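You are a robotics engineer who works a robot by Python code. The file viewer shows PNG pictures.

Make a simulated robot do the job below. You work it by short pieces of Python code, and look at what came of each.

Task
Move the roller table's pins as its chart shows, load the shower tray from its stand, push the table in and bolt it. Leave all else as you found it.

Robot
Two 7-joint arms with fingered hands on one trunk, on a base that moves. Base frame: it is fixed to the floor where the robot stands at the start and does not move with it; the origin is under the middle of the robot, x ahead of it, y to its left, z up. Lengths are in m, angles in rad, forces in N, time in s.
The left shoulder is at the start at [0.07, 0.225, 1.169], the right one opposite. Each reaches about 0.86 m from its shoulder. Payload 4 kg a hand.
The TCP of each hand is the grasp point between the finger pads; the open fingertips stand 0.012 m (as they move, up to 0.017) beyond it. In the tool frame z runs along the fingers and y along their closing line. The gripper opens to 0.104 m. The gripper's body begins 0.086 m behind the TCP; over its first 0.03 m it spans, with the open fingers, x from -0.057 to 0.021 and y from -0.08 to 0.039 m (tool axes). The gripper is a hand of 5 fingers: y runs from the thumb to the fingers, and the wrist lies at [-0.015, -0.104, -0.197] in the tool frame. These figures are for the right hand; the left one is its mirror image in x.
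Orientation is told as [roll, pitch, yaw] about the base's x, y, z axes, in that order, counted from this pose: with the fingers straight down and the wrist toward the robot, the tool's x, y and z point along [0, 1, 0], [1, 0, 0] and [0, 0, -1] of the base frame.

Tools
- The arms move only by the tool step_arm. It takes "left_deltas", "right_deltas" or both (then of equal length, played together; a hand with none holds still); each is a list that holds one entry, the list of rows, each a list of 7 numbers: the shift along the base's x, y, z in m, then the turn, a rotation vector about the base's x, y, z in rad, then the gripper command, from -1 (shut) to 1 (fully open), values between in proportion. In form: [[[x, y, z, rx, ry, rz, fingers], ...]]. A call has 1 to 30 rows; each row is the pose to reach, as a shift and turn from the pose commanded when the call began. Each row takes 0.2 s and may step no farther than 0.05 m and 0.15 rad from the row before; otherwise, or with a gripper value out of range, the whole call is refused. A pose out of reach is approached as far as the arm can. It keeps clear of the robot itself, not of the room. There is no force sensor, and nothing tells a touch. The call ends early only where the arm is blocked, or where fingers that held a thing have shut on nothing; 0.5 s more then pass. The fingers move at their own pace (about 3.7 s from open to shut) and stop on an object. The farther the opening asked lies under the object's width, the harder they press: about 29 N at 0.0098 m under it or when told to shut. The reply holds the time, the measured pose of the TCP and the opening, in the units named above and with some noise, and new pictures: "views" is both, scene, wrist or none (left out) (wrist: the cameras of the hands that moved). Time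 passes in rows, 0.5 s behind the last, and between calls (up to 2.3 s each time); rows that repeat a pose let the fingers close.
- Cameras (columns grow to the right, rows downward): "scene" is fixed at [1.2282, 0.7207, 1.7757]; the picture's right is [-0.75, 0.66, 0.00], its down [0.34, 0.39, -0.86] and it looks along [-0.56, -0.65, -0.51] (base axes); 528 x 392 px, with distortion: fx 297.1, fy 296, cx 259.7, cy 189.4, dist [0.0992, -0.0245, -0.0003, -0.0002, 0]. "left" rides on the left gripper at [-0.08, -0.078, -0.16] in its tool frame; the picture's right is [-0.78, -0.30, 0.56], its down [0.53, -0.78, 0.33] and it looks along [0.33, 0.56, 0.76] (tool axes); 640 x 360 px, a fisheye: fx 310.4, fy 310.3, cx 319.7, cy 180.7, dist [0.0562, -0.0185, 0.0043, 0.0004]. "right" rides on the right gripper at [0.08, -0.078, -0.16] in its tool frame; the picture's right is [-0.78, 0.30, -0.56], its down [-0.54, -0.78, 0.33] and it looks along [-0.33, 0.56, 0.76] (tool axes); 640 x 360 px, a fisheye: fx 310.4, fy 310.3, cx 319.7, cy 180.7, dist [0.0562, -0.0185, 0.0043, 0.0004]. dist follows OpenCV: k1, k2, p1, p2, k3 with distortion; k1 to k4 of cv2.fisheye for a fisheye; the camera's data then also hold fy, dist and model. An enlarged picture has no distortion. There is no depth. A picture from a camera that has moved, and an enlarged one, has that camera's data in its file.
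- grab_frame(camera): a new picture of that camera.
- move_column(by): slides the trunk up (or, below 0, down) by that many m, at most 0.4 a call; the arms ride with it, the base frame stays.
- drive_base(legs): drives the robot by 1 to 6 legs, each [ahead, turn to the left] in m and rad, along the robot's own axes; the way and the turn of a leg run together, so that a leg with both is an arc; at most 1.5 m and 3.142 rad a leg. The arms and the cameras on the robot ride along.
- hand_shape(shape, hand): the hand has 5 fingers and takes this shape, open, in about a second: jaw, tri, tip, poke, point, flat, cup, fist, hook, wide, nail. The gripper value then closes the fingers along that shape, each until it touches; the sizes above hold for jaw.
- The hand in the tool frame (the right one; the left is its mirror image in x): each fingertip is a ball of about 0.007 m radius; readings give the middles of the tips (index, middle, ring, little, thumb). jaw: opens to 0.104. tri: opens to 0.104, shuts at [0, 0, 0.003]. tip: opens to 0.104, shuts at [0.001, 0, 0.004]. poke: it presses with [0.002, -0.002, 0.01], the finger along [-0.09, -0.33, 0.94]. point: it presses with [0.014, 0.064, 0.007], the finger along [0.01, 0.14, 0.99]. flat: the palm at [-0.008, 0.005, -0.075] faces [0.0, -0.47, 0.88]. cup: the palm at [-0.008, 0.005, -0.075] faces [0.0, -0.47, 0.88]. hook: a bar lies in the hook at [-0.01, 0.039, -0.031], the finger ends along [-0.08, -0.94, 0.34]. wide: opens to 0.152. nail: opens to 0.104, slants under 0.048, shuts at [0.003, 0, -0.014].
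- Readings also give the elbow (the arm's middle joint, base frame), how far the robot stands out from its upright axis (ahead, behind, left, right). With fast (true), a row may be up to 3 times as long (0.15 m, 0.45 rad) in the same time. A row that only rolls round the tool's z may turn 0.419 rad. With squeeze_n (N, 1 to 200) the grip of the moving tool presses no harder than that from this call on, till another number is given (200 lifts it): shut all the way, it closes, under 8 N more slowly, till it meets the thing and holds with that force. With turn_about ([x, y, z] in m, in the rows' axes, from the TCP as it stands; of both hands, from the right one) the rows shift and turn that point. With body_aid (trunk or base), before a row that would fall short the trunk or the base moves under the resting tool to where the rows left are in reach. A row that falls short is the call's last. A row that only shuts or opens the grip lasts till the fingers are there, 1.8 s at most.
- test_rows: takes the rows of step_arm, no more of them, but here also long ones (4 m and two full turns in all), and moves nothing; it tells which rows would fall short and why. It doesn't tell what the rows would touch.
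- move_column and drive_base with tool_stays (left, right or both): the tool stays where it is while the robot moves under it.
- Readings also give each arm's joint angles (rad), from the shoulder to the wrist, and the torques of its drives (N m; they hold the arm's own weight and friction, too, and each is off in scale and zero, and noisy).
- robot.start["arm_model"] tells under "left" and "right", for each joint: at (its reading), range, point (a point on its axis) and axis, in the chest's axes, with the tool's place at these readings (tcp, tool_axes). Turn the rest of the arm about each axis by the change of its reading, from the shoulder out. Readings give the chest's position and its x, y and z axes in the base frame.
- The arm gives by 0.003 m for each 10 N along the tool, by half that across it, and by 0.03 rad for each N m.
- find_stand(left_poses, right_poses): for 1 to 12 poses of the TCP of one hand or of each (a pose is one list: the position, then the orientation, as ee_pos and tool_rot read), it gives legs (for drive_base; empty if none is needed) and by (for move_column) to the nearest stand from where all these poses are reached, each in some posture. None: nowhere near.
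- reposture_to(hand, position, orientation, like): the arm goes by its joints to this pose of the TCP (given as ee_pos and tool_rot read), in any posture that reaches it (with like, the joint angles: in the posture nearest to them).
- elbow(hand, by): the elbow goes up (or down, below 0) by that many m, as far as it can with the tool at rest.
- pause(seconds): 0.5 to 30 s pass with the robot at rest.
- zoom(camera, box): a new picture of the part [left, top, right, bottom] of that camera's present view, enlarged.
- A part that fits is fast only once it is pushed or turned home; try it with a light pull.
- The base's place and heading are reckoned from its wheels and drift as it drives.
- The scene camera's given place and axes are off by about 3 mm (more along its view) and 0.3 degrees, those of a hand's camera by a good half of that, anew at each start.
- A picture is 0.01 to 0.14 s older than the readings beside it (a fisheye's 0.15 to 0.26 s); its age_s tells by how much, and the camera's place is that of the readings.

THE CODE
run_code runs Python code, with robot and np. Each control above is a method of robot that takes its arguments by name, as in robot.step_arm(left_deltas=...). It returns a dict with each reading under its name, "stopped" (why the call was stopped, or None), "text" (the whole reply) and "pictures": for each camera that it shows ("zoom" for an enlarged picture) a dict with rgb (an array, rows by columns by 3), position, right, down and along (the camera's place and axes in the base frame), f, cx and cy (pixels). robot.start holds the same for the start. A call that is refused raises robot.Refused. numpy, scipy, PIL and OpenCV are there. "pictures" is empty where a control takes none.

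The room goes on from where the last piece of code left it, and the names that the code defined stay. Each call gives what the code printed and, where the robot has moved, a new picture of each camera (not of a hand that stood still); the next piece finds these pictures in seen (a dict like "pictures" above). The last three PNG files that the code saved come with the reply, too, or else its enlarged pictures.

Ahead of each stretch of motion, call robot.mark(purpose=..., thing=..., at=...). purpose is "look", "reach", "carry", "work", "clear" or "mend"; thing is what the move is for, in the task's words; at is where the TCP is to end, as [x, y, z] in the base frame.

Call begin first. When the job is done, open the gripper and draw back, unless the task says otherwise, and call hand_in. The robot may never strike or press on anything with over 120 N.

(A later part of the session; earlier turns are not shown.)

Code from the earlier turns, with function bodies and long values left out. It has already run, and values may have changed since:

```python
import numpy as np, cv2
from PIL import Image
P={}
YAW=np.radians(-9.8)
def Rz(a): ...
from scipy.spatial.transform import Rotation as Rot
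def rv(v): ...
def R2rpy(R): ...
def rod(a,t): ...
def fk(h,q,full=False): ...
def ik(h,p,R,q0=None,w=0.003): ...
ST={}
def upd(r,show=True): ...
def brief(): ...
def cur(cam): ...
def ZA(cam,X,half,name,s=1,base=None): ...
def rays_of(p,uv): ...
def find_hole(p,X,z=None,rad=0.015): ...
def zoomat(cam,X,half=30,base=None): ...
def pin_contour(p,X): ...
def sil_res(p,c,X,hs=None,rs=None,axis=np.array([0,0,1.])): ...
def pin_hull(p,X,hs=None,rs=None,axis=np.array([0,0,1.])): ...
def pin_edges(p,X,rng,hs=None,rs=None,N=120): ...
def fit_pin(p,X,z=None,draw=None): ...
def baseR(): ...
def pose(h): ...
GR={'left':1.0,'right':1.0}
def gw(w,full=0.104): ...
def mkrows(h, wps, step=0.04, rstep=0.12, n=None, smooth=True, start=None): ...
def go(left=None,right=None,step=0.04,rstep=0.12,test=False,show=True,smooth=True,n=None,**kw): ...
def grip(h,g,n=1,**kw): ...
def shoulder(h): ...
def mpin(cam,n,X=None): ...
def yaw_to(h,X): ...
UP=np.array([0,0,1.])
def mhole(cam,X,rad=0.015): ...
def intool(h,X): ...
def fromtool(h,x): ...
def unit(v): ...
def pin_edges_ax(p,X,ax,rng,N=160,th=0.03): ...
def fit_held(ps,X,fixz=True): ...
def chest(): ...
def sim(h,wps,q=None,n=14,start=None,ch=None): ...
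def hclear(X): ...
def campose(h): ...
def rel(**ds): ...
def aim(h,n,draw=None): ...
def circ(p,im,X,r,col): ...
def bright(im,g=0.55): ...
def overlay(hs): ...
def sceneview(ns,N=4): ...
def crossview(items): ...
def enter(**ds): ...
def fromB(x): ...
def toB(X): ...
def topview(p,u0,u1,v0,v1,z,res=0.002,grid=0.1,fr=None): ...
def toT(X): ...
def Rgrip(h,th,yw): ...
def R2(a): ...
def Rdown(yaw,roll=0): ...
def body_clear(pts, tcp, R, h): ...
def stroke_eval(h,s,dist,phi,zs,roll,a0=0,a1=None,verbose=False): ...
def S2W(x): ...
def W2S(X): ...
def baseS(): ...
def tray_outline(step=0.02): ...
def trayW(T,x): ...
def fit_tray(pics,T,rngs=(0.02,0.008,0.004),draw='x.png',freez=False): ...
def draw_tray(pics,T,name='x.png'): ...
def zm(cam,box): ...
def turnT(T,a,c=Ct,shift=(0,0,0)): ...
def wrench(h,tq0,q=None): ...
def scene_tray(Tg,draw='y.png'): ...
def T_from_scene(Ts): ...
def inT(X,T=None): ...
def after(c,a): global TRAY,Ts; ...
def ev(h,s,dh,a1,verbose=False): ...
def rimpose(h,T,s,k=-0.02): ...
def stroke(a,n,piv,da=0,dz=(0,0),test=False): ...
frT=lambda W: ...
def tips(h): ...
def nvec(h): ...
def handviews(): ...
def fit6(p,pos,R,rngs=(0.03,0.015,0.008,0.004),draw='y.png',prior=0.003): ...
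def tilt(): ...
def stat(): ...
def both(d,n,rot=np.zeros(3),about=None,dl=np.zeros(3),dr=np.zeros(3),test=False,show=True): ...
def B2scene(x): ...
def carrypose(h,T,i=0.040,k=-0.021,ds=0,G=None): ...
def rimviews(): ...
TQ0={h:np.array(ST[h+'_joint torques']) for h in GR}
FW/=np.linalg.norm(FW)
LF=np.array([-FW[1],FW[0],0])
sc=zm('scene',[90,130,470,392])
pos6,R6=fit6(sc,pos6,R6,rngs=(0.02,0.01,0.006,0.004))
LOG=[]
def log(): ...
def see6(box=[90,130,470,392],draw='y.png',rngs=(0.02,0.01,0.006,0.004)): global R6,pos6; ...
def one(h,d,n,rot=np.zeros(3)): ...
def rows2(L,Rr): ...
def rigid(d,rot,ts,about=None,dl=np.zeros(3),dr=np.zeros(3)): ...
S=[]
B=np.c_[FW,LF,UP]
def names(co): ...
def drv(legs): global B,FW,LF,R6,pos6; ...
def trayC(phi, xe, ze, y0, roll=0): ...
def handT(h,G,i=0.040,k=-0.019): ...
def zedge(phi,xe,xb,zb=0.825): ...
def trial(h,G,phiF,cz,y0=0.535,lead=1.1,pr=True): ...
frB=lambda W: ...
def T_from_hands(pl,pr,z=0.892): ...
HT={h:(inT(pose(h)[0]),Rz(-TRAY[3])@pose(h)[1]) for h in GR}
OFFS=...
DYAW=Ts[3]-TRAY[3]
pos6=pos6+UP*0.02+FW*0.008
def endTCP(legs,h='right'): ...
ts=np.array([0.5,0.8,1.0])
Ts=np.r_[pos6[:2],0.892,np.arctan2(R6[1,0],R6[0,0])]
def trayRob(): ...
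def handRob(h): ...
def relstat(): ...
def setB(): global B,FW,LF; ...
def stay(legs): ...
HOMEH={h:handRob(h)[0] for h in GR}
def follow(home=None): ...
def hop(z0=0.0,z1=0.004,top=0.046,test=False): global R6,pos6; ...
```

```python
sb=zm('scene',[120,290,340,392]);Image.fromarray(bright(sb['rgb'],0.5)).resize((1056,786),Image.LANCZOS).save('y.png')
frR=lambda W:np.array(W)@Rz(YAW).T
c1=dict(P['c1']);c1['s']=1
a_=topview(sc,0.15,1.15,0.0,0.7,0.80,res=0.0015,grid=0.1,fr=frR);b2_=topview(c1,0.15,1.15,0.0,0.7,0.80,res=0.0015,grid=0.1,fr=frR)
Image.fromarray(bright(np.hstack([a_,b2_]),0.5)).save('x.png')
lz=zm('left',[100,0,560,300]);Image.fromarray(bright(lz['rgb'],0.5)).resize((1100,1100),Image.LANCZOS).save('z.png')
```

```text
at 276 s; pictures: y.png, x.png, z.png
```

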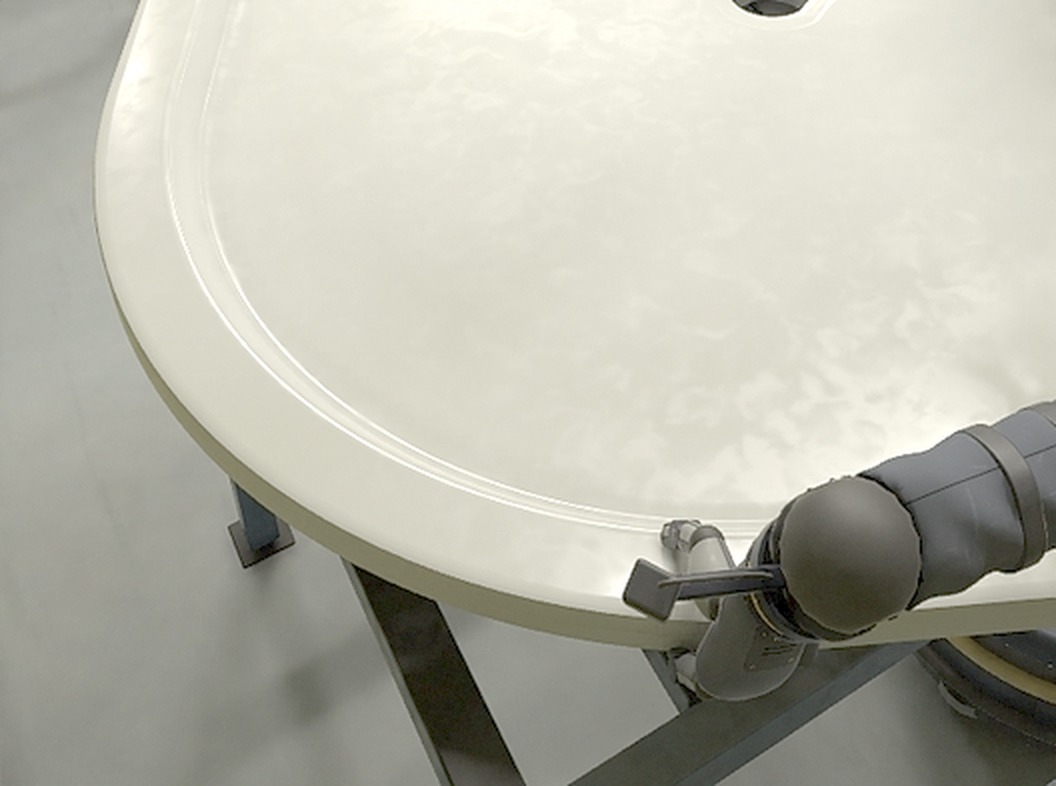

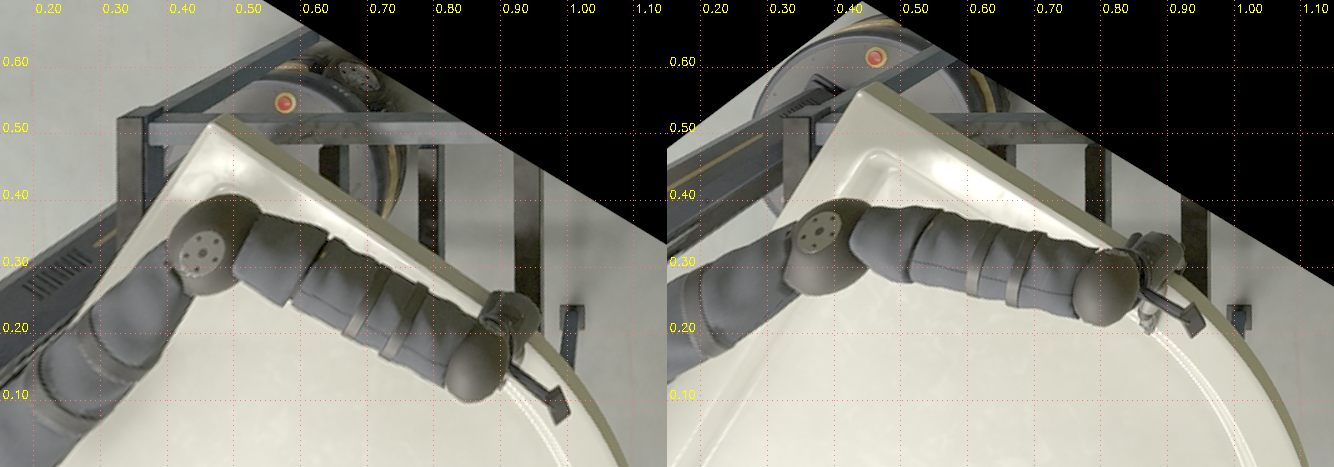

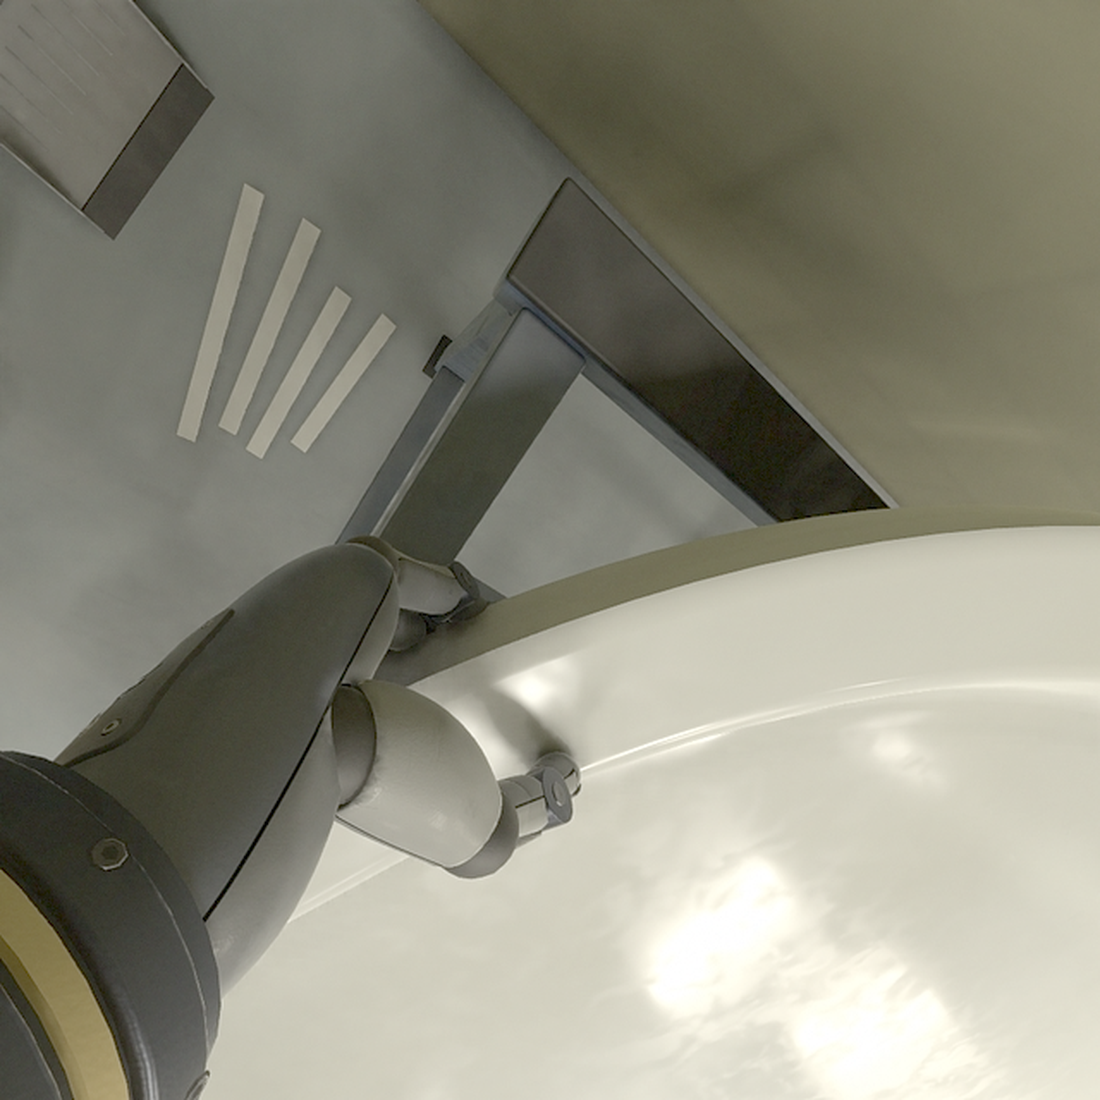

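```python
TRAY=T_from_hands([1.0075,-0.527,0],[0.0365,-0.4745,0]);print(TRAY,Ts)
rimviews()
SG=0.32
GL={'left':{'th':38,'yw':22,'s':SG},'right':{'th':39,'yw':22,'s':SG}}
def chain(h,poses,q=None):
    q=np.array(ST[h+'_joint angles'] if q is None else q);pp,Rp=fk(h,q)
    for nm,(p_,R_),cz,tr in poses:
        p_=p_-[0,0,cz];w_=Rot.from_matrix(R_@Rp.T).as_rotvec()
        for t_ in np.linspace(0,1,9)[1:]: q,e,pts=ik(h,pp+(p_-pp)*t_,rv(w_*t_)@Rp,q,w=0.002)
        pp,Rp=p_,R_;print('  ',nm,q.round(2),round(e,4),'elbow',pts[3].round(2),'in tray',(tr[1].T@(pts[3]+[0,0,cz]-tr[0])).round(2))
def yawT(dy,back): R_=Rz(np.pi/2+dy);return np.array([back,0,0.892])-R_@np.array([0.505,0.02,0]),R_
for h in GR:
    ph,Rh=handT(h,GL[h]);print(h)
    seq=[('regrip',yawT(-0.148,0),1.188),('turned',yawT(-0.46,0.10),1.188),('square',trayC(0,-0.015,0.91,0.52),1.188),('30',trayC(0.52,0.0,0.64,0.52),1.188),('30 low',trayC(0.52,0.0,0.64,0.52),1.03),('55',trayC(0.96,0.0,0.287,0.52),1.03),('55 far',trayC(0.96,0.2,0.3,0.58),1.03),('25',trayC(0.44,0.0,0.61,0.6),1.03),('25 high',trayC(0.44,0.0,0.61,0.6),1.24),('flat',trayC(-0.04,-0.02,1.02,0.645,0.12),1.27),('final',trayC(0,-0.013,0.935,0.645),1.27)]
    chain(h,[(nm,(tr[0]+tr[1]@ph,tr[1]@Rh),cz,tr) for nm,tr,cz in seq])
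```

```text
span 0.9738629318338387 0.972418248491872
[-0.1895 -0.1797  0.892   0.9609] [-0.1583 -0.2073  0.892   0.9408]
left
   regrip [-0.41  1.08  0.46  1.79  1.4  -1.39  1.67] 0.0 elbow [ 0.03  0.52 -0.14] in tray [1.02 0.07 0.15]
   turned [ 0.82  0.63 -0.43  1.12  1.08 -1.58  1.46] 0.0 elbow [ 0.28  0.41 -0.17] in tray [0.96 0.04 0.12]
   square [-0.59  0.72  0.96  1.96  1.28 -1.71  1.57] 0.0 elbow [-0.05  0.45 -0.2 ] in tray [0.97 0.04 0.07]
   30 [-0.54  0.28  0.98  1.71  1.38 -1.27  0.82] 0.0 elbow [-0.08  0.33 -0.27] in tray [ 0.85 -0.07  0.28]
   30 low [-0.63  0.42  1.2   2.03  1.51 -1.45  1.21] 0.0 elbow [-0.1   0.38 -0.24] in tray [0.9  0.01 0.18]
   55 [-0.39  0.19  1.2   1.03  1.77 -1.49 -0.09] 0.0 elbow [-0.05  0.3  -0.3 ] in tray [ 0.82 -0.34  0.29]
   55 far [-0.12  0.07  0.97  1.27  1.53 -1.17  0.15] 0.0 elbow [ 0.04  0.27 -0.33] in tray [ 0.85 -0.24  0.36]
   25 [-0.49  0.17  1.06  2.22  1.21 -1.56  1.24] 0.0 elbow [-0.07  0.3  -0.29] in tray [0.9  0.01 0.15]
   25 high [-0.41  0.03  0.88  1.65  1.11 -1.2   0.69] 0.0 elbow [-0.05  0.25 -0.31] in tray [ 0.85 -0.09  0.31]
   flat [-0.47  0.71  0.86  2.46  1.22 -1.96  2.05] 0.0001 elbow [-0.03  0.45 -0.22] in tray [ 1.1   0.01 -0.02]
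   final [-0.58  0.48  0.67  2.25  1.01 -1.62  1.74] 0.0 elbow [-0.07  0.39 -0.25] in tray [1.03 0.06 0.09]
right
   regrip [-0.62  0.56  1.06  2.    1.18 -1.72  1.56] 0.0 elbow [-0.08 -0.42 -0.23] in tray [0.08 0.04 0.07]
   turned [-0.7   0.44  1.28  1.96  1.16 -1.71  1.61] 0.0 elbow [-0.11 -0.38 -0.23] in tray [0.07 0.04 0.07]
   square [-0.55  0.67  0.95  2.01  1.22 -1.75  1.59] 0.0 elbow [-0.05 -0.44 -0.22] in tray [0.08 0.03 0.06]
   30 [-0.53  0.22  0.99  1.77  1.34 -1.27  0.83] 0.0 elbow [-0.08 -0.31 -0.28] in tray [ 0.21 -0.06  0.27]
   30 low [-0.61  0.38  1.2   2.09  1.46 -1.47  1.23] 0.0 elbow [-0.1  -0.37 -0.25] in tray [0.15 0.01 0.17]
   55 [-0.39  0.13  1.21  1.1   1.75 -1.47 -0.08] 0.0 elbow [-0.05 -0.29 -0.3 ] in tray [ 0.23 -0.33  0.29]
   55 far [-0.01  0.37  1.02  0.84  1.59 -1.25  0.03] 0.0 elbow [ 0.08 -0.36 -0.3 ] in tray [ 0.22 -0.28  0.35]
   25 [-0.48  0.51  1.15  1.73  1.37 -1.53  1.05] 0.0 elbow [-0.05 -0.4  -0.25] in tray [ 0.2  -0.03  0.17]
   25 high [-0.29  0.41  0.95  1.15  1.29 -1.24  0.52] 0.0 elbow [-0.   -0.37 -0.29] in tray [ 0.23 -0.14  0.31]
   flat [-0.38  0.81  0.91  1.37  1.22 -1.74  1.18] 0.0 elbow [ 0.   -0.47 -0.21] in tray [ 0.18 -0.02  0.1 ]
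   final [-0.39  0.78  0.91  1.45  1.15 -1.66  1.18] 0.0 elbow [-0.   -0.47 -0.21] in tray [ 0.18 -0.01  0.12]
at 276 s; pictures: z.png
```

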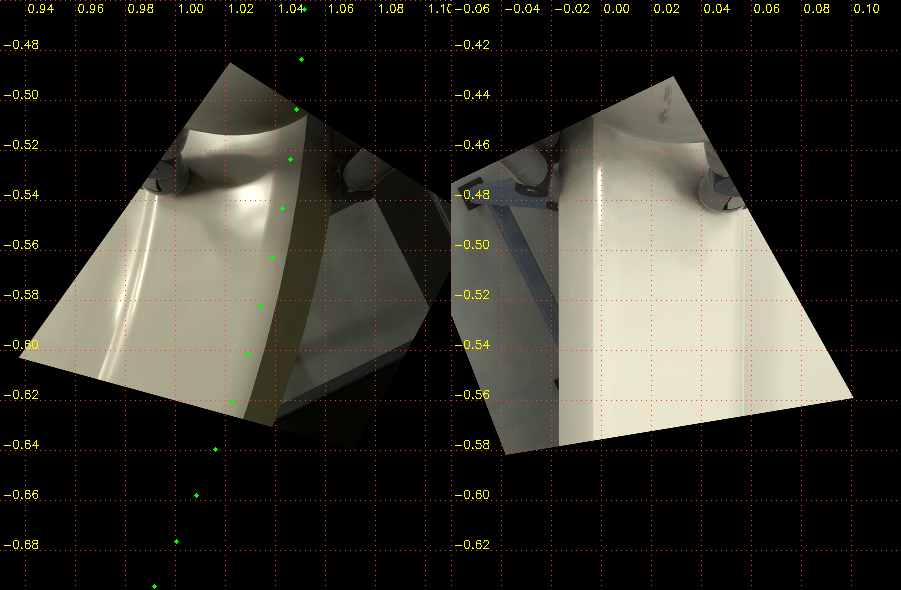

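```python
GP=GL
TG={'left':carrypose('left',TRAY,i=0.043,k=-0.021),'right':carrypose('right',TRAY,i=0.039,k=-0.023)}
robot.mark(purpose="mend",thing="shower tray",at=[float(x) for x in TG['right'][0]])
rel(left=(-UP*0.014+LF*0.003,2,gw(0.09)),right=(-UP*0.014-LF*0.003,2,gw(0.09)))
upd(robot.move_column(by=0.07,tool_stays='both'),False)
WP={}
for h,s0 in [('left',0.47),('right',0.44)]:
    m1=carrypose(h,TRAY,i=0.034,k=-0.022,G={**GL[h],'s':s0});m2=carrypose(h,TRAY,i=0.034,k=-0.022,G={**GL[h],'s':SG+0.012})
    WP[h]=[(*m1,gw(0.09)),(*m2,gw(0.09)),(*TG[h],gw(0.09))]
go(left=WP['left'],right=WP['right'],n=10);log();stat()
for h in GR: print(h,inT(pose(h)[0]),'\n',tips(h))
see6(box=[100,130,500,392]);handviews()
```

```text
t 277.3 stopped None base [0.0845, 0.2451, -0.463] chest [0.0838, 0.247, 1.1874]
left [0.8188, 0.3478, 0.8792] [-0.405, 0.985, 0.817] w 0.0932 elbow [0.5115, 0.5499, 1.0383] q [0.794, 0.817, -0.405, 0.995, 1.257, -1.524, 1.421] tq [10.53, 5.38, 5.51, 3.26, 0.68, 0.39, 0.04]
right [0.2156, -0.42, 0.8777] [0.435, 0.96, -2.133] w 0.0934 elbow [-0.0927, -0.1987, 0.9806] q [-0.215, 0.853, 0.648, 1.614, 1.19, -1.607, 1.655] tq [4.39, 21.88, 4.14, 4.66, 0.48, 0.35, -0.03]
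t 281.5 stopped None base [0.0846, 0.245, -0.465] chest [0.0857, 0.2466, 1.2562]
left [0.6569, 0.4678, 0.8726] [-0.394, 0.899, 0.94] w 0.0903 elbow [0.3552, 0.7105, 1.1549] q [-0.48, 1.236, 0.178, 1.686, 1.508, -1.019, 1.623] tq [2.14, 7.69, 5.97, 2.99, 1.64, -0.47, 0.25]
right [0.0945, -0.3347, 0.8712] [0.389, 0.889, -2.178] w 0.0926 elbow [-0.1748, -0.0751, 1.027] q [-0.653, 0.531, 0.913, 1.873, 1.127, -1.508, 1.47] tq [-2.79, 13.4, 3.07, 4.74, 0.98, -0.29, -0.01]
tilt (0.0011, -0.0006) col [-0.752, 0.188] hands in chest [array([ 0.4125,  0.4534, -0.3829]), array([ 0.2681, -0.5158, -0.385 ])]
wrench [array([-10.4,  -3.7,   2.4,  -0.6,  -0.9,   0.7]), array([-21.2,  15. ,  -1.8,  -1.7,  -3.6,  -2.3])]
left [ 1.0155 -0.3229 -0.0194] 
 [[ 1.0469 -0.3306 -0.0612]
 [ 1.0424 -0.315  -0.0653]
 [ 1.0406 -0.2978 -0.068 ]
 [ 1.0502 -0.2793 -0.0615]
 [ 0.9802 -0.3233  0.0206]]
right [ 0.0356 -0.3216 -0.0208] 
 [[ 0.0059 -0.3291 -0.061 ]
 [ 0.0087 -0.313  -0.0661]
 [ 0.0103 -0.2966 -0.0694]
 [ 0.0025 -0.2766 -0.0622]
 [ 0.0714 -0.3221  0.0188]]
n 169 res 0.00059 COM [0.5203 0.0118 0.8905] slope x,y [-0.0039  0.    ] corner z [0.8925 0.8884 0.8925 0.889 ]
[-0.1592 -0.2066  0.8925] 0.944518132280753
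at 281 s; pictures: scene, right, left, y.png, x.png
```

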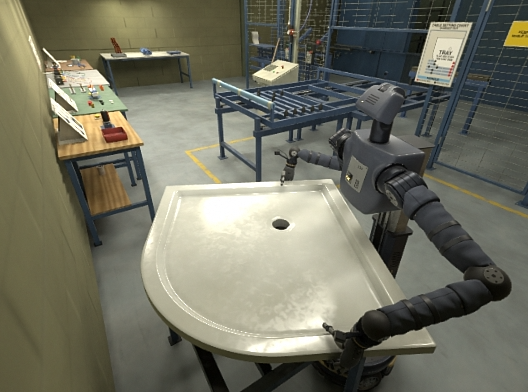

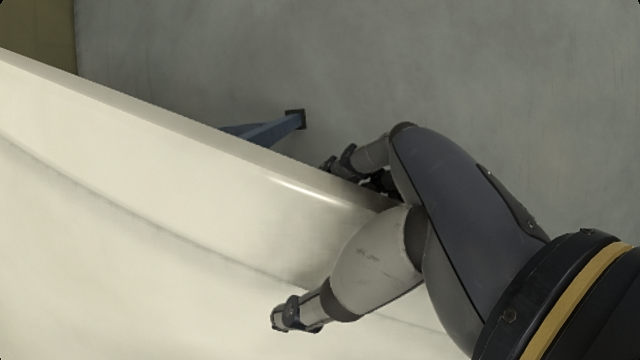

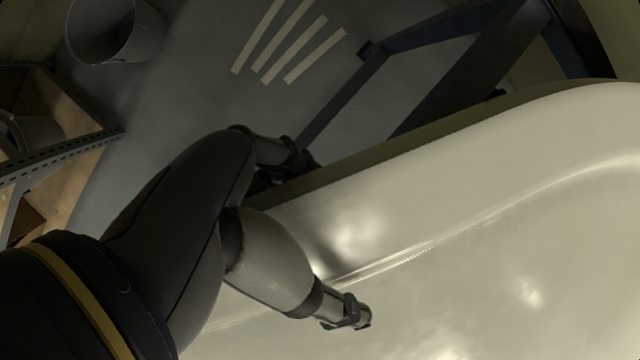

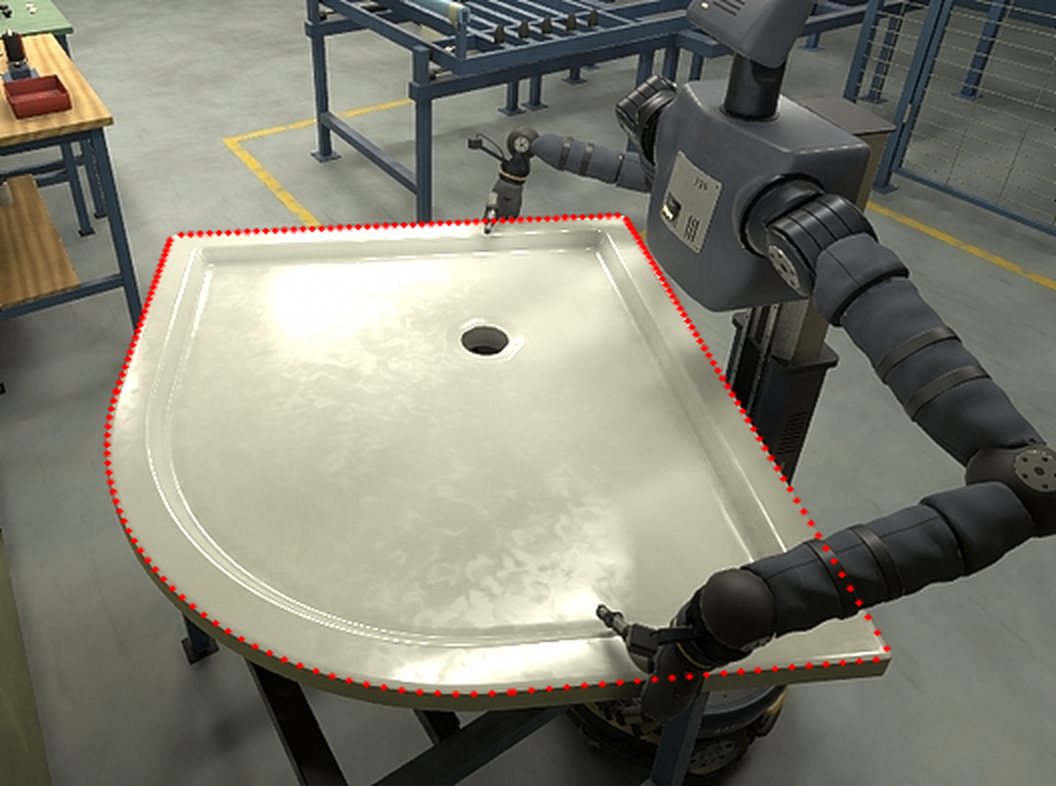

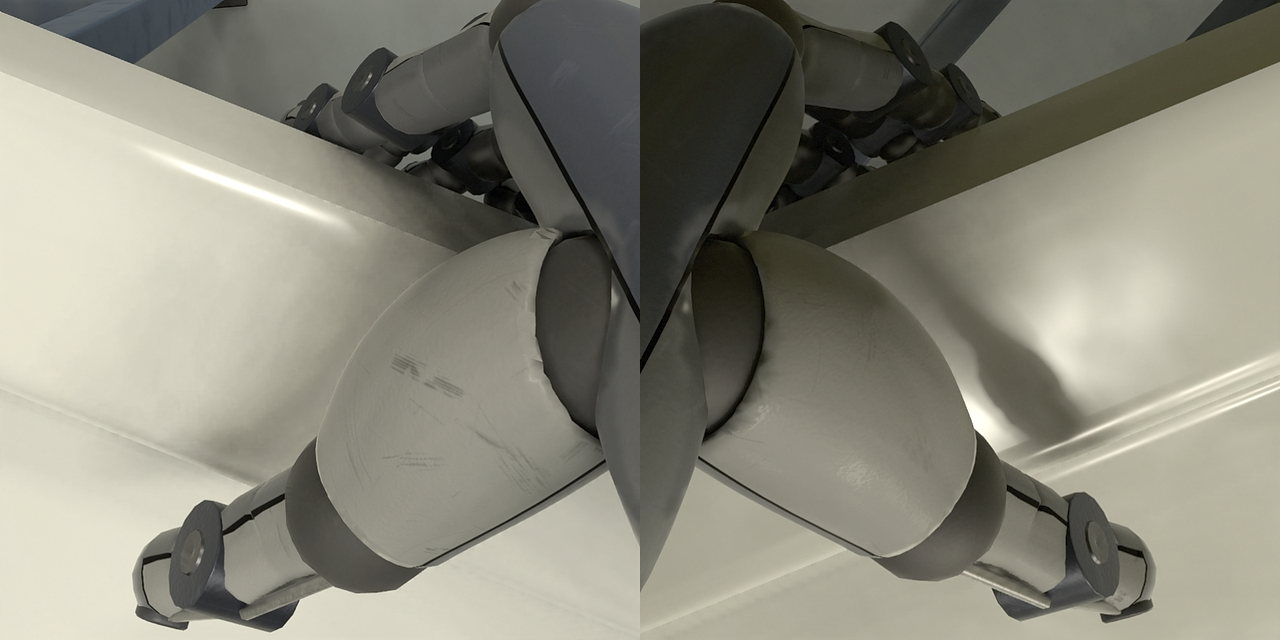

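```python
def gcols(h,q):
    p,R_,pts,axs=fk(h,np.array(q),True);sh,el,wr=pts[1],pts[3],pts[5];cols=[]
    for X_,n_ in [(el,3),((el+wr)/2,4),(wr,5),((wr+p)/2,7)]:
        c_=np.cross(axs,X_-pts)[:,2]*9.81;c_[n_:]=0;cols.append(c_)
    return np.array(cols).T
UNL={h:[(robot.start[h+'_joint angles'],robot.start[h+'_joint torques']),(ST[h+'_joint angles'],ST[h+'_joint torques'])] for h in GR}
UNL['left']+=[([0.794,0.817,-0.405,0.995,1.257,-1.524,1.421],[10.53,5.38,5.51,3.26,0.68,0.39,0.04]),(S[0]['left'][2],TQ0['left'])]
UNL['right']+=[([-0.215,0.853,0.648,1.614,1.19,-1.607,1.655],[4.39,21.88,4.14,4.66,0.48,0.35,-0.03]),(S[0]['right'][2],TQ0['right'])]
GM={}
for h in GR:
    M_=np.vstack([np.c_[gcols(h,q_)[:,[0,2,3]],np.eye(7)] for q_,t_ in UNL[h]]);y_=np.concatenate([t_ for q_,t_ in UNL[h]])
    GM[h]=np.linalg.lstsq(M_,y_,rcond=None)[0];print(h,GM[h],np.std(M_@GM[h]-y_))
def tq0(h): q_=ST[h+'_joint angles'];return np.c_[gcols(h,q_)[:,[0,2,3]],np.eye(7)]@GM[h]
def stat():
    c,Cx=chest();print('tilt',tilt(),'col',ST['trunk travel left (down, up)'],'hands in chest',[Cx.T@(pose(h)[0]-c) for h in GR]);print('wrench',[wrench(h,tq0(h)).round(1) for h in GR])
ex_=Rz(TRAY[3])[:,0]
robot.mark(purpose="reach",thing="shower tray",at=[float(x) for x in pose('right')[0]])
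rel(left=(-ex_*0.003,1),right=(ex_*0.0015,1))
grip('both',-1,2);log();stat()
HT={h:(inT(pose(h)[0]),Rz(-TRAY[3])@pose(h)[1]) for h in GR}
for h in GR: print(h,HT[h][0],[t[1] for t in ST[h+'_fingertips']])
robot.mark(purpose="carry",thing="shower tray",at=[float(x) for x in pose('right')[0]])
stay([[-0.09,0.312]])
see6(box=[100,130,500,392]);relstat();handviews()
```

```text
left [ 2.0505 -0.4176  2.1199 -1.9848 -0.9546  0.5741 -0.1804 -0.084  -0.3972  0.0754] 0.48194052185142777
right [ 2.3536  1.695   1.5172 -3.7434  3.6224 -4.4195 -1.9127 -0.1342 -0.2218 -0.082 ] 0.5725013978183906
t 282.2 stopped None base [0.0845, 0.2451, -0.465] chest [0.0856, 0.2468, 1.2561]
left [0.6562, 0.4665, 0.8724] [-0.399, 0.898, 0.932] w 0.0903 elbow [0.3573, 0.7113, 1.1571] q [-0.49, 1.234, 0.188, 1.695, 1.504, -1.019, 1.621] tq [2.55, 6.92, 4.91, 3.88, 2.09, -0.81, 0.33]
right [0.0931, -0.3348, 0.8699] [0.39, 0.889, -2.173] w 0.0926 elbow [-0.1766, -0.075, 1.0321] q [-0.654, 0.529, 0.911, 1.874, 1.126, -1.508, 1.466] tq [-2.58, 12.91, 2.6, 5.4, 1.71, -0.43, 0.15]
t 285.9 stopped None base [0.0845, 0.2451, -0.465] chest [0.0844, 0.2483, 1.2567]
left [0.653, 0.4661, 0.8709] [-0.395, 0.907, 0.942] w 0.0407 elbow [0.358, 0.7129, 1.1559] q [-0.49, 1.232, 0.185, 1.696, 1.508, -1.019, 1.628] tq [3.29, 7.54, 6.31, 2.53, 1.13, -0.03, 0.2]
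right [0.0952, -0.3308, 0.8723] [0.402, 0.903, -2.156] w 0.0468 elbow [-0.1753, -0.0756, 1.0323] q [-0.651, 0.525, 0.911, 1.869, 1.143, -1.508, 1.457] tq [-2.09, 14.31, 4.7, 4.3, -0.14, 0.95, 0.47]
tilt (0.0002, -0.001) col [-0.752, 0.188] hands in chest [array([ 0.4113,  0.4494, -0.3853]), array([ 0.2686, -0.5128, -0.3849])]
wrench [array([-0.4, -1.4,  1.1, -0.1,  0.3,  0. ]), array([ 1.2, -2.5, -1.4, -0.2, -0.1, -0.6])]
left [ 1.0119 -0.3207 -0.0211] [0.0304, 0.0146, 0.0233, 0.057, -0.0341]
right [ 0.0392 -0.3199 -0.0197] [0.0369, 0.0087, 0.0231, 0.0573, -0.0351]
t 289.6 stopped None base [-0.0057, 0.2761, -0.157] chest [-0.0019, 0.2784, 1.2563]
left [0.6509, 0.4724, 0.8711] [-0.388, 0.925, 0.953] w 0.0323 elbow [0.3185, 0.6489, 1.0637] q [0.721, 0.648, -0.531, 1.103, 1.143, -1.401, 1.452] tq [10.87, -2.98, 3.43, 7.68, 2.25, 2.15, 0.18]
right [0.095, -0.3291, 0.8716] [0.427, 0.907, -2.127] w 0.0432 elbow [-0.1858, -0.0761, 1.0358] q [-0.754, 0.419, 1.134, 1.777, 1.176, -1.459, 1.456] tq [-9.03, 9.52, 6.82, 1.18, -2.6, -0.94, 0.83]
tilt (0.0008, -0.0025) col [-0.752, 0.188] hands in chest [array([ 0.6153,  0.2936, -0.384 ]), array([ 0.19  , -0.5843, -0.386 ])]
wrench [array([  3.5, -12.5,  -3.3,   0.6,  -1.2,   0.6]), array([-12. ,  -2. ,  -1.4,  -0.6,   0.5,  -1.3])]
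n 174 res 0.0005 COM [0.5197 0.015  0.891 ] slope x,y [-0.0038 -0.0006] corner z [0.8926 0.8886 0.8932 0.8897]
[-0.1587 -0.206   0.8926] 0.9485114912717689
robot in tray [ 0.4823  0.11   -0.8892] tray yaw -0.44680658218618374 pitch 0.033368571158336184
left in tray [ 1.0134 -0.3195 -0.0163] rot vs nominal [-0.0141  0.0051 -0.0006] [0.0233, 0.009, 0.0184, 0.0561, -0.0352]
right in tray [ 0.038  -0.317  -0.0195] rot vs nominal [ 0.0083 -0.0147  0.0032] [0.0345, 0.0084, 0.0249, 0.0551, -0.0365]
at 290 s; pictures: scene, right, left, y.png, x.png
```

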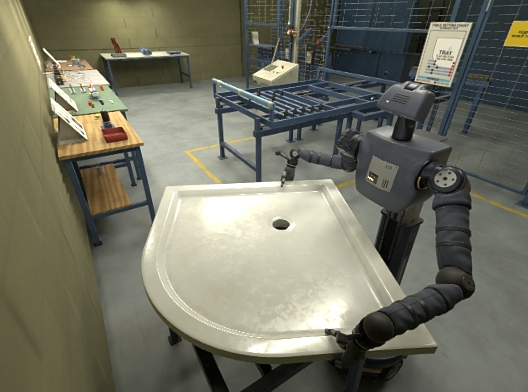

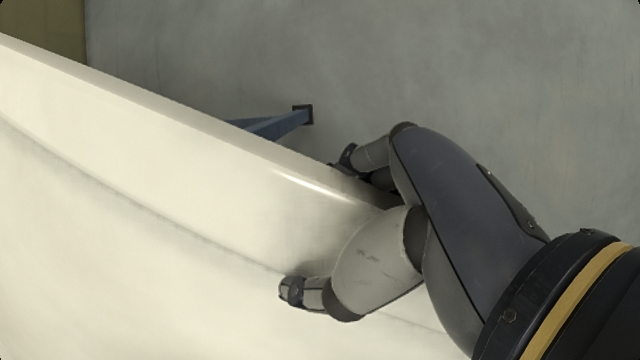

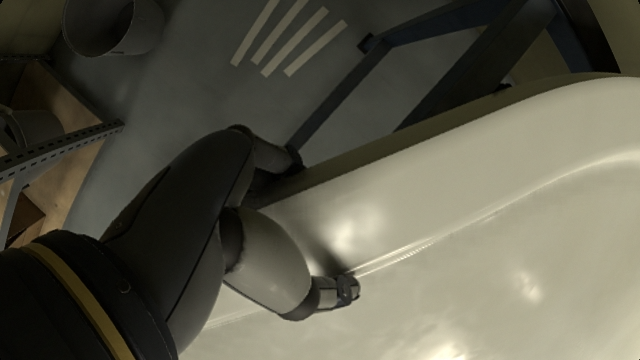

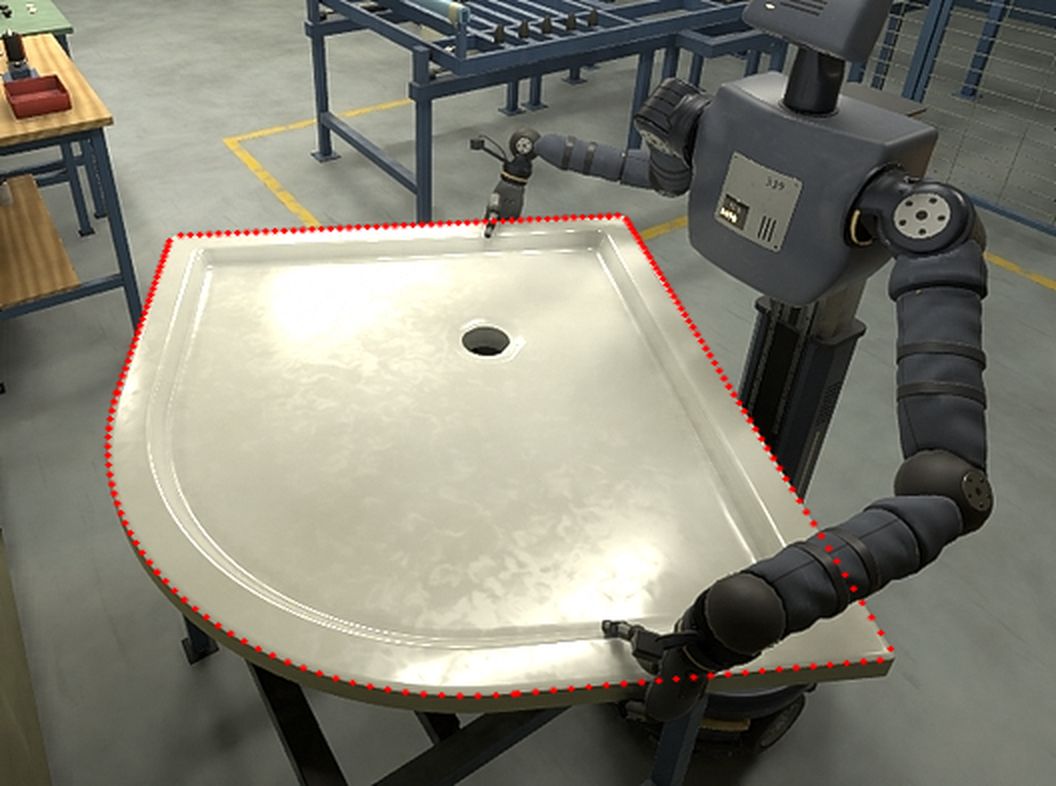

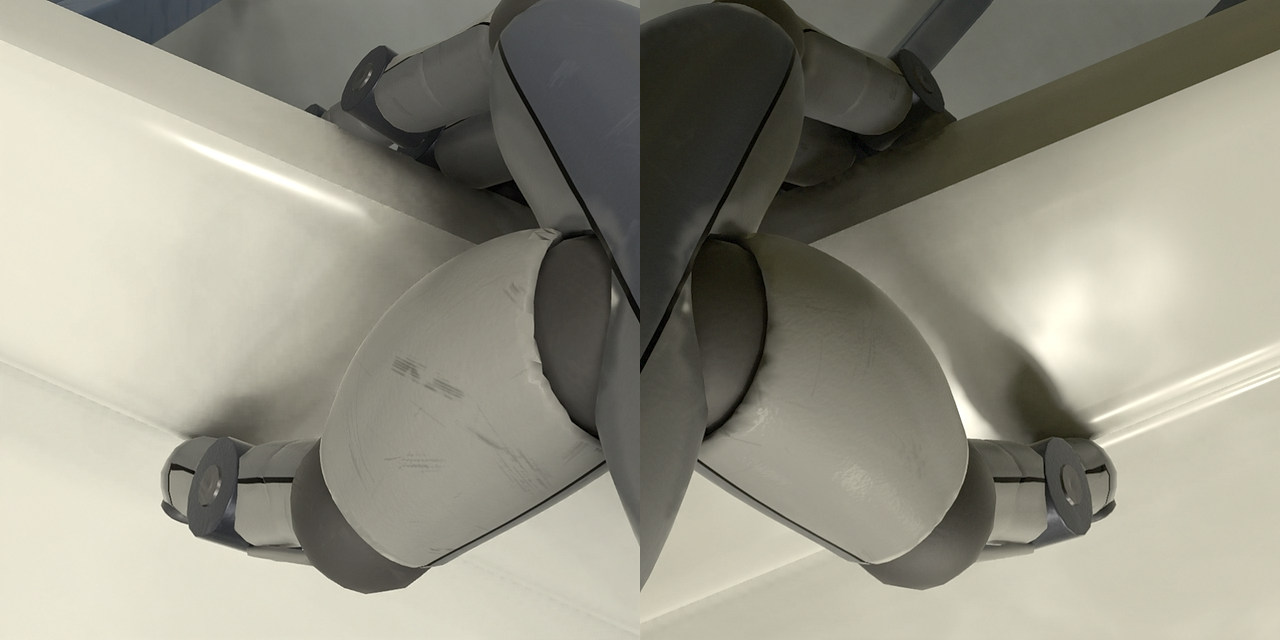

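```python
robot.mark(purpose="carry",thing="shower tray",at=[float(x) for x in pose('right')[0]+UP*0.02])
zz=np.array([5,11,17,22,27,32,36,38])/1000;cl=np.array([0.5,1,1,1,1,1,1,1])/1000
rows2([UP*z_-ex_*c_ for z_,c_ in zip(zz,cl)],[UP*z_+ex_*c_ for z_,c_ in zip(zz,cl)])
pos6=pos6+UP*0.015
for h in GR: print(h,B.T@(pose(h)[0]-np.array(LOG[-2][h+'_ee_pos'])))
see6(box=[100,130,500,392],rngs=(0.03,0.02,0.01,0.006,0.004));relstat()
```

```text
t 291.6 stopped None base [-0.0056, 0.2761, -0.157] chest [0.0047, 0.2707, 1.2567]
left [0.6489, 0.47, 0.8988] [-0.391, 0.992, 0.939] w 0.0324 elbow [0.3198, 0.6521, 1.0726] q [0.735, 0.672, -0.489, 1.126, 1.213, -1.48, 1.449] tq [22.92, 3.02, 14.42, 14.84, 4.38, 1.27, -0.01]
right [0.0984, -0.3327, 0.903] [0.454, 0.972, -2.094] w 0.043 elbow [-0.1864, -0.086, 1.0434] q [-0.768, 0.438, 1.216, 1.791, 1.279, -1.541, 1.459] tq [-3.83, 25.75, 12.78, 14.9, 4.22, 0.85, -0.27]
tilt (0.0072, 0.0025) col [-0.752, 0.188] hands in chest [array([ 0.6081,  0.296 , -0.3543]), array([ 0.1887, -0.5824, -0.3509])]
wrench [array([-11.2,  -7.1,  31.8,   1.7,  -1.8,   1.3]), array([ 1.5,  6.3, 40.5, -1. ,  2.1, -0. ])]
left [-0.0016 -0.0027  0.0277]
right [ 0.0039 -0.003   0.0314]
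n 169 res 0.0005 COM [0.5225 0.0124 0.907 ] slope x,y [-0.0042  0.0356] corner z [0.9259 0.9215 0.8904 0.8926]
[-0.1558 -0.2107  0.9259] 0.9508091786934104
robot in tray [ 0.4853  0.0805 -0.9258] tray yaw -0.44450889476454236 pitch -2.0424943328029137
left in tray [ 1.0117 -0.317  -0.0101] rot vs nominal [-0.0805 -0.0312 -0.0161] [0.0288, 0.0132, 0.021, 0.0571, -0.0274]
right in tray [ 0.0384 -0.3173 -0.0099] rot vs nominal [ 0.0744 -0.0628  0.0129] [0.0462, 0.0159, 0.0252, 0.0582, -0.0233]
at 292 s; pictures: scene, right, left, y.png
```

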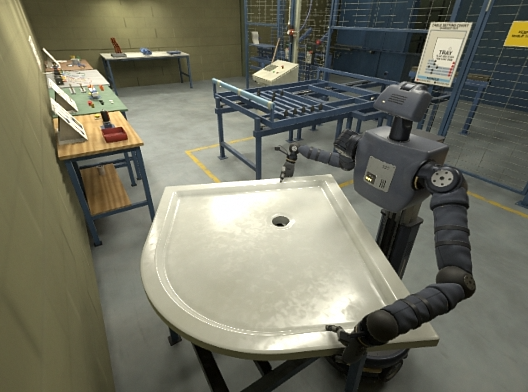

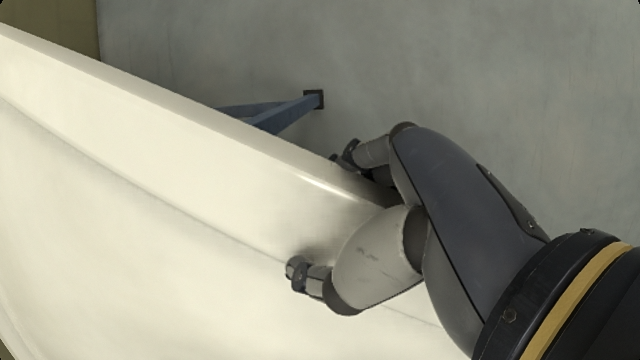

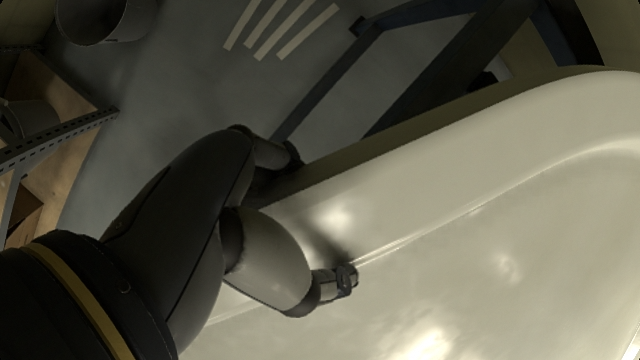

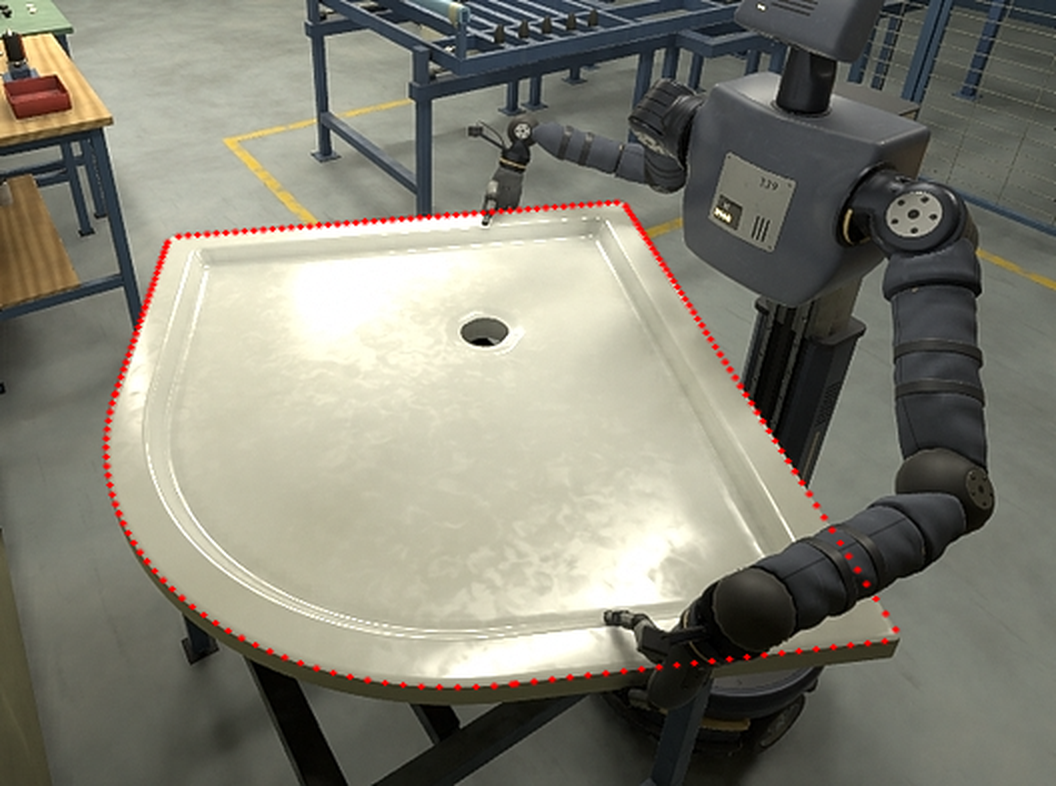

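```python
HOMEH={'left':np.array([0.305,1.0119-0.535,0]),'right':np.array([0.3045,0.039-0.535,0])}
def swing(n,home=None,dz=0,test=False):
    global pos6,R6
    d,dy=follow(home);d=d+UP*dz;print('swing',B.T@d,dy)
    Lr,Rr=rigid(d,UP*dy,(1-np.cos(np.pi*(np.arange(n)+1)/n))/2)
    t_=robot.test_rows(left_deltas=[[[*map(float,r_),-1] for r_ in Lr]],right_deltas=[[[*map(float,r_),-1] for r_ in Rr]])['text'].split('\n')[0];print(t_)
    if test or 'every row' not in t_: return
    C=(pose('left')[0]+pose('right')[0])/2+OFFS;pos6=C+Rz(dy)@(pos6-C)+d;R6=Rz(dy)@R6
    robot.mark(purpose="carry",thing="shower tray",at=[float(x) for x in pose('right')[0]+Rr[-1][:3]])
    rows2(Lr,Rr)
swing(22)
see6(box=[130,130,500,392],rngs=(0.03,0.02,0.01,0.006,0.004));relstat();handviews()
```

```text
swing [-0.1023  0.1361  0.    ] 0.4436251921246477
every row is in reach
t 296.6 stopped None base [-0.0057, 0.2761, -0.157] chest [0.0013, 0.2742, 1.2575]
left [0.3707, 0.6987, 0.9048] [-0.411, 0.992, 1.372] w 0.0338 elbow [-0.0121, 0.7597, 1.1016] q [-0.85, 0.81, 0.82, 1.885, 1.454, -1.333, 1.524] tq [3.64, 9.94, 18.71, 11.07, 3.62, 1.41, -0.07]
right [0.2124, -0.2642, 0.9066] [0.441, 0.962, -1.671] w 0.0438 elbow [-0.1381, -0.1451, 1.0413] q [-0.628, 0.648, 0.897, 1.852, 1.286, -1.569, 1.424] tq [7.27, 26.3, 8.36, 16.55, 6.08, 2.14, -0.17]
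tilt (0.004, 0.0006) col [-0.752, 0.188] hands in chest [array([ 0.3005,  0.4764, -0.3518]), array([ 0.2934, -0.4994, -0.3494])]
wrench [array([-13.1,  -3.2,  44.6,   2.5,  -0.5,   1.2]), array([12.1, 14.5, 34.5, -1.6,  1.4,  0.2])]
n 156 res 0.00035 COM [0.4446 0.208  0.9092] slope x,y [-0.0038  0.0464] corner z [0.9329 0.9289 0.8868 0.891 ]
[-0.0787 -0.2773  0.9329] 1.3886644255373617
robot in tray [ 0.5392 -0.0565 -0.9277] tray yaw -0.006653647920590977 pitch -2.6582747315073902
left in tray [ 1.014  -0.3166 -0.0081] rot vs nominal [-0.0813 -0.0534 -0.0051] [0.0344, 0.015, 0.0213, 0.0559, -0.0232]
right in tray [ 0.0382 -0.3174 -0.01  ] rot vs nominal [ 0.0636 -0.067   0.0089] [0.046, 0.0172, 0.0252, 0.0589, -0.024]
at 297 s; pictures: scene, right, left, y.png, x.png
```

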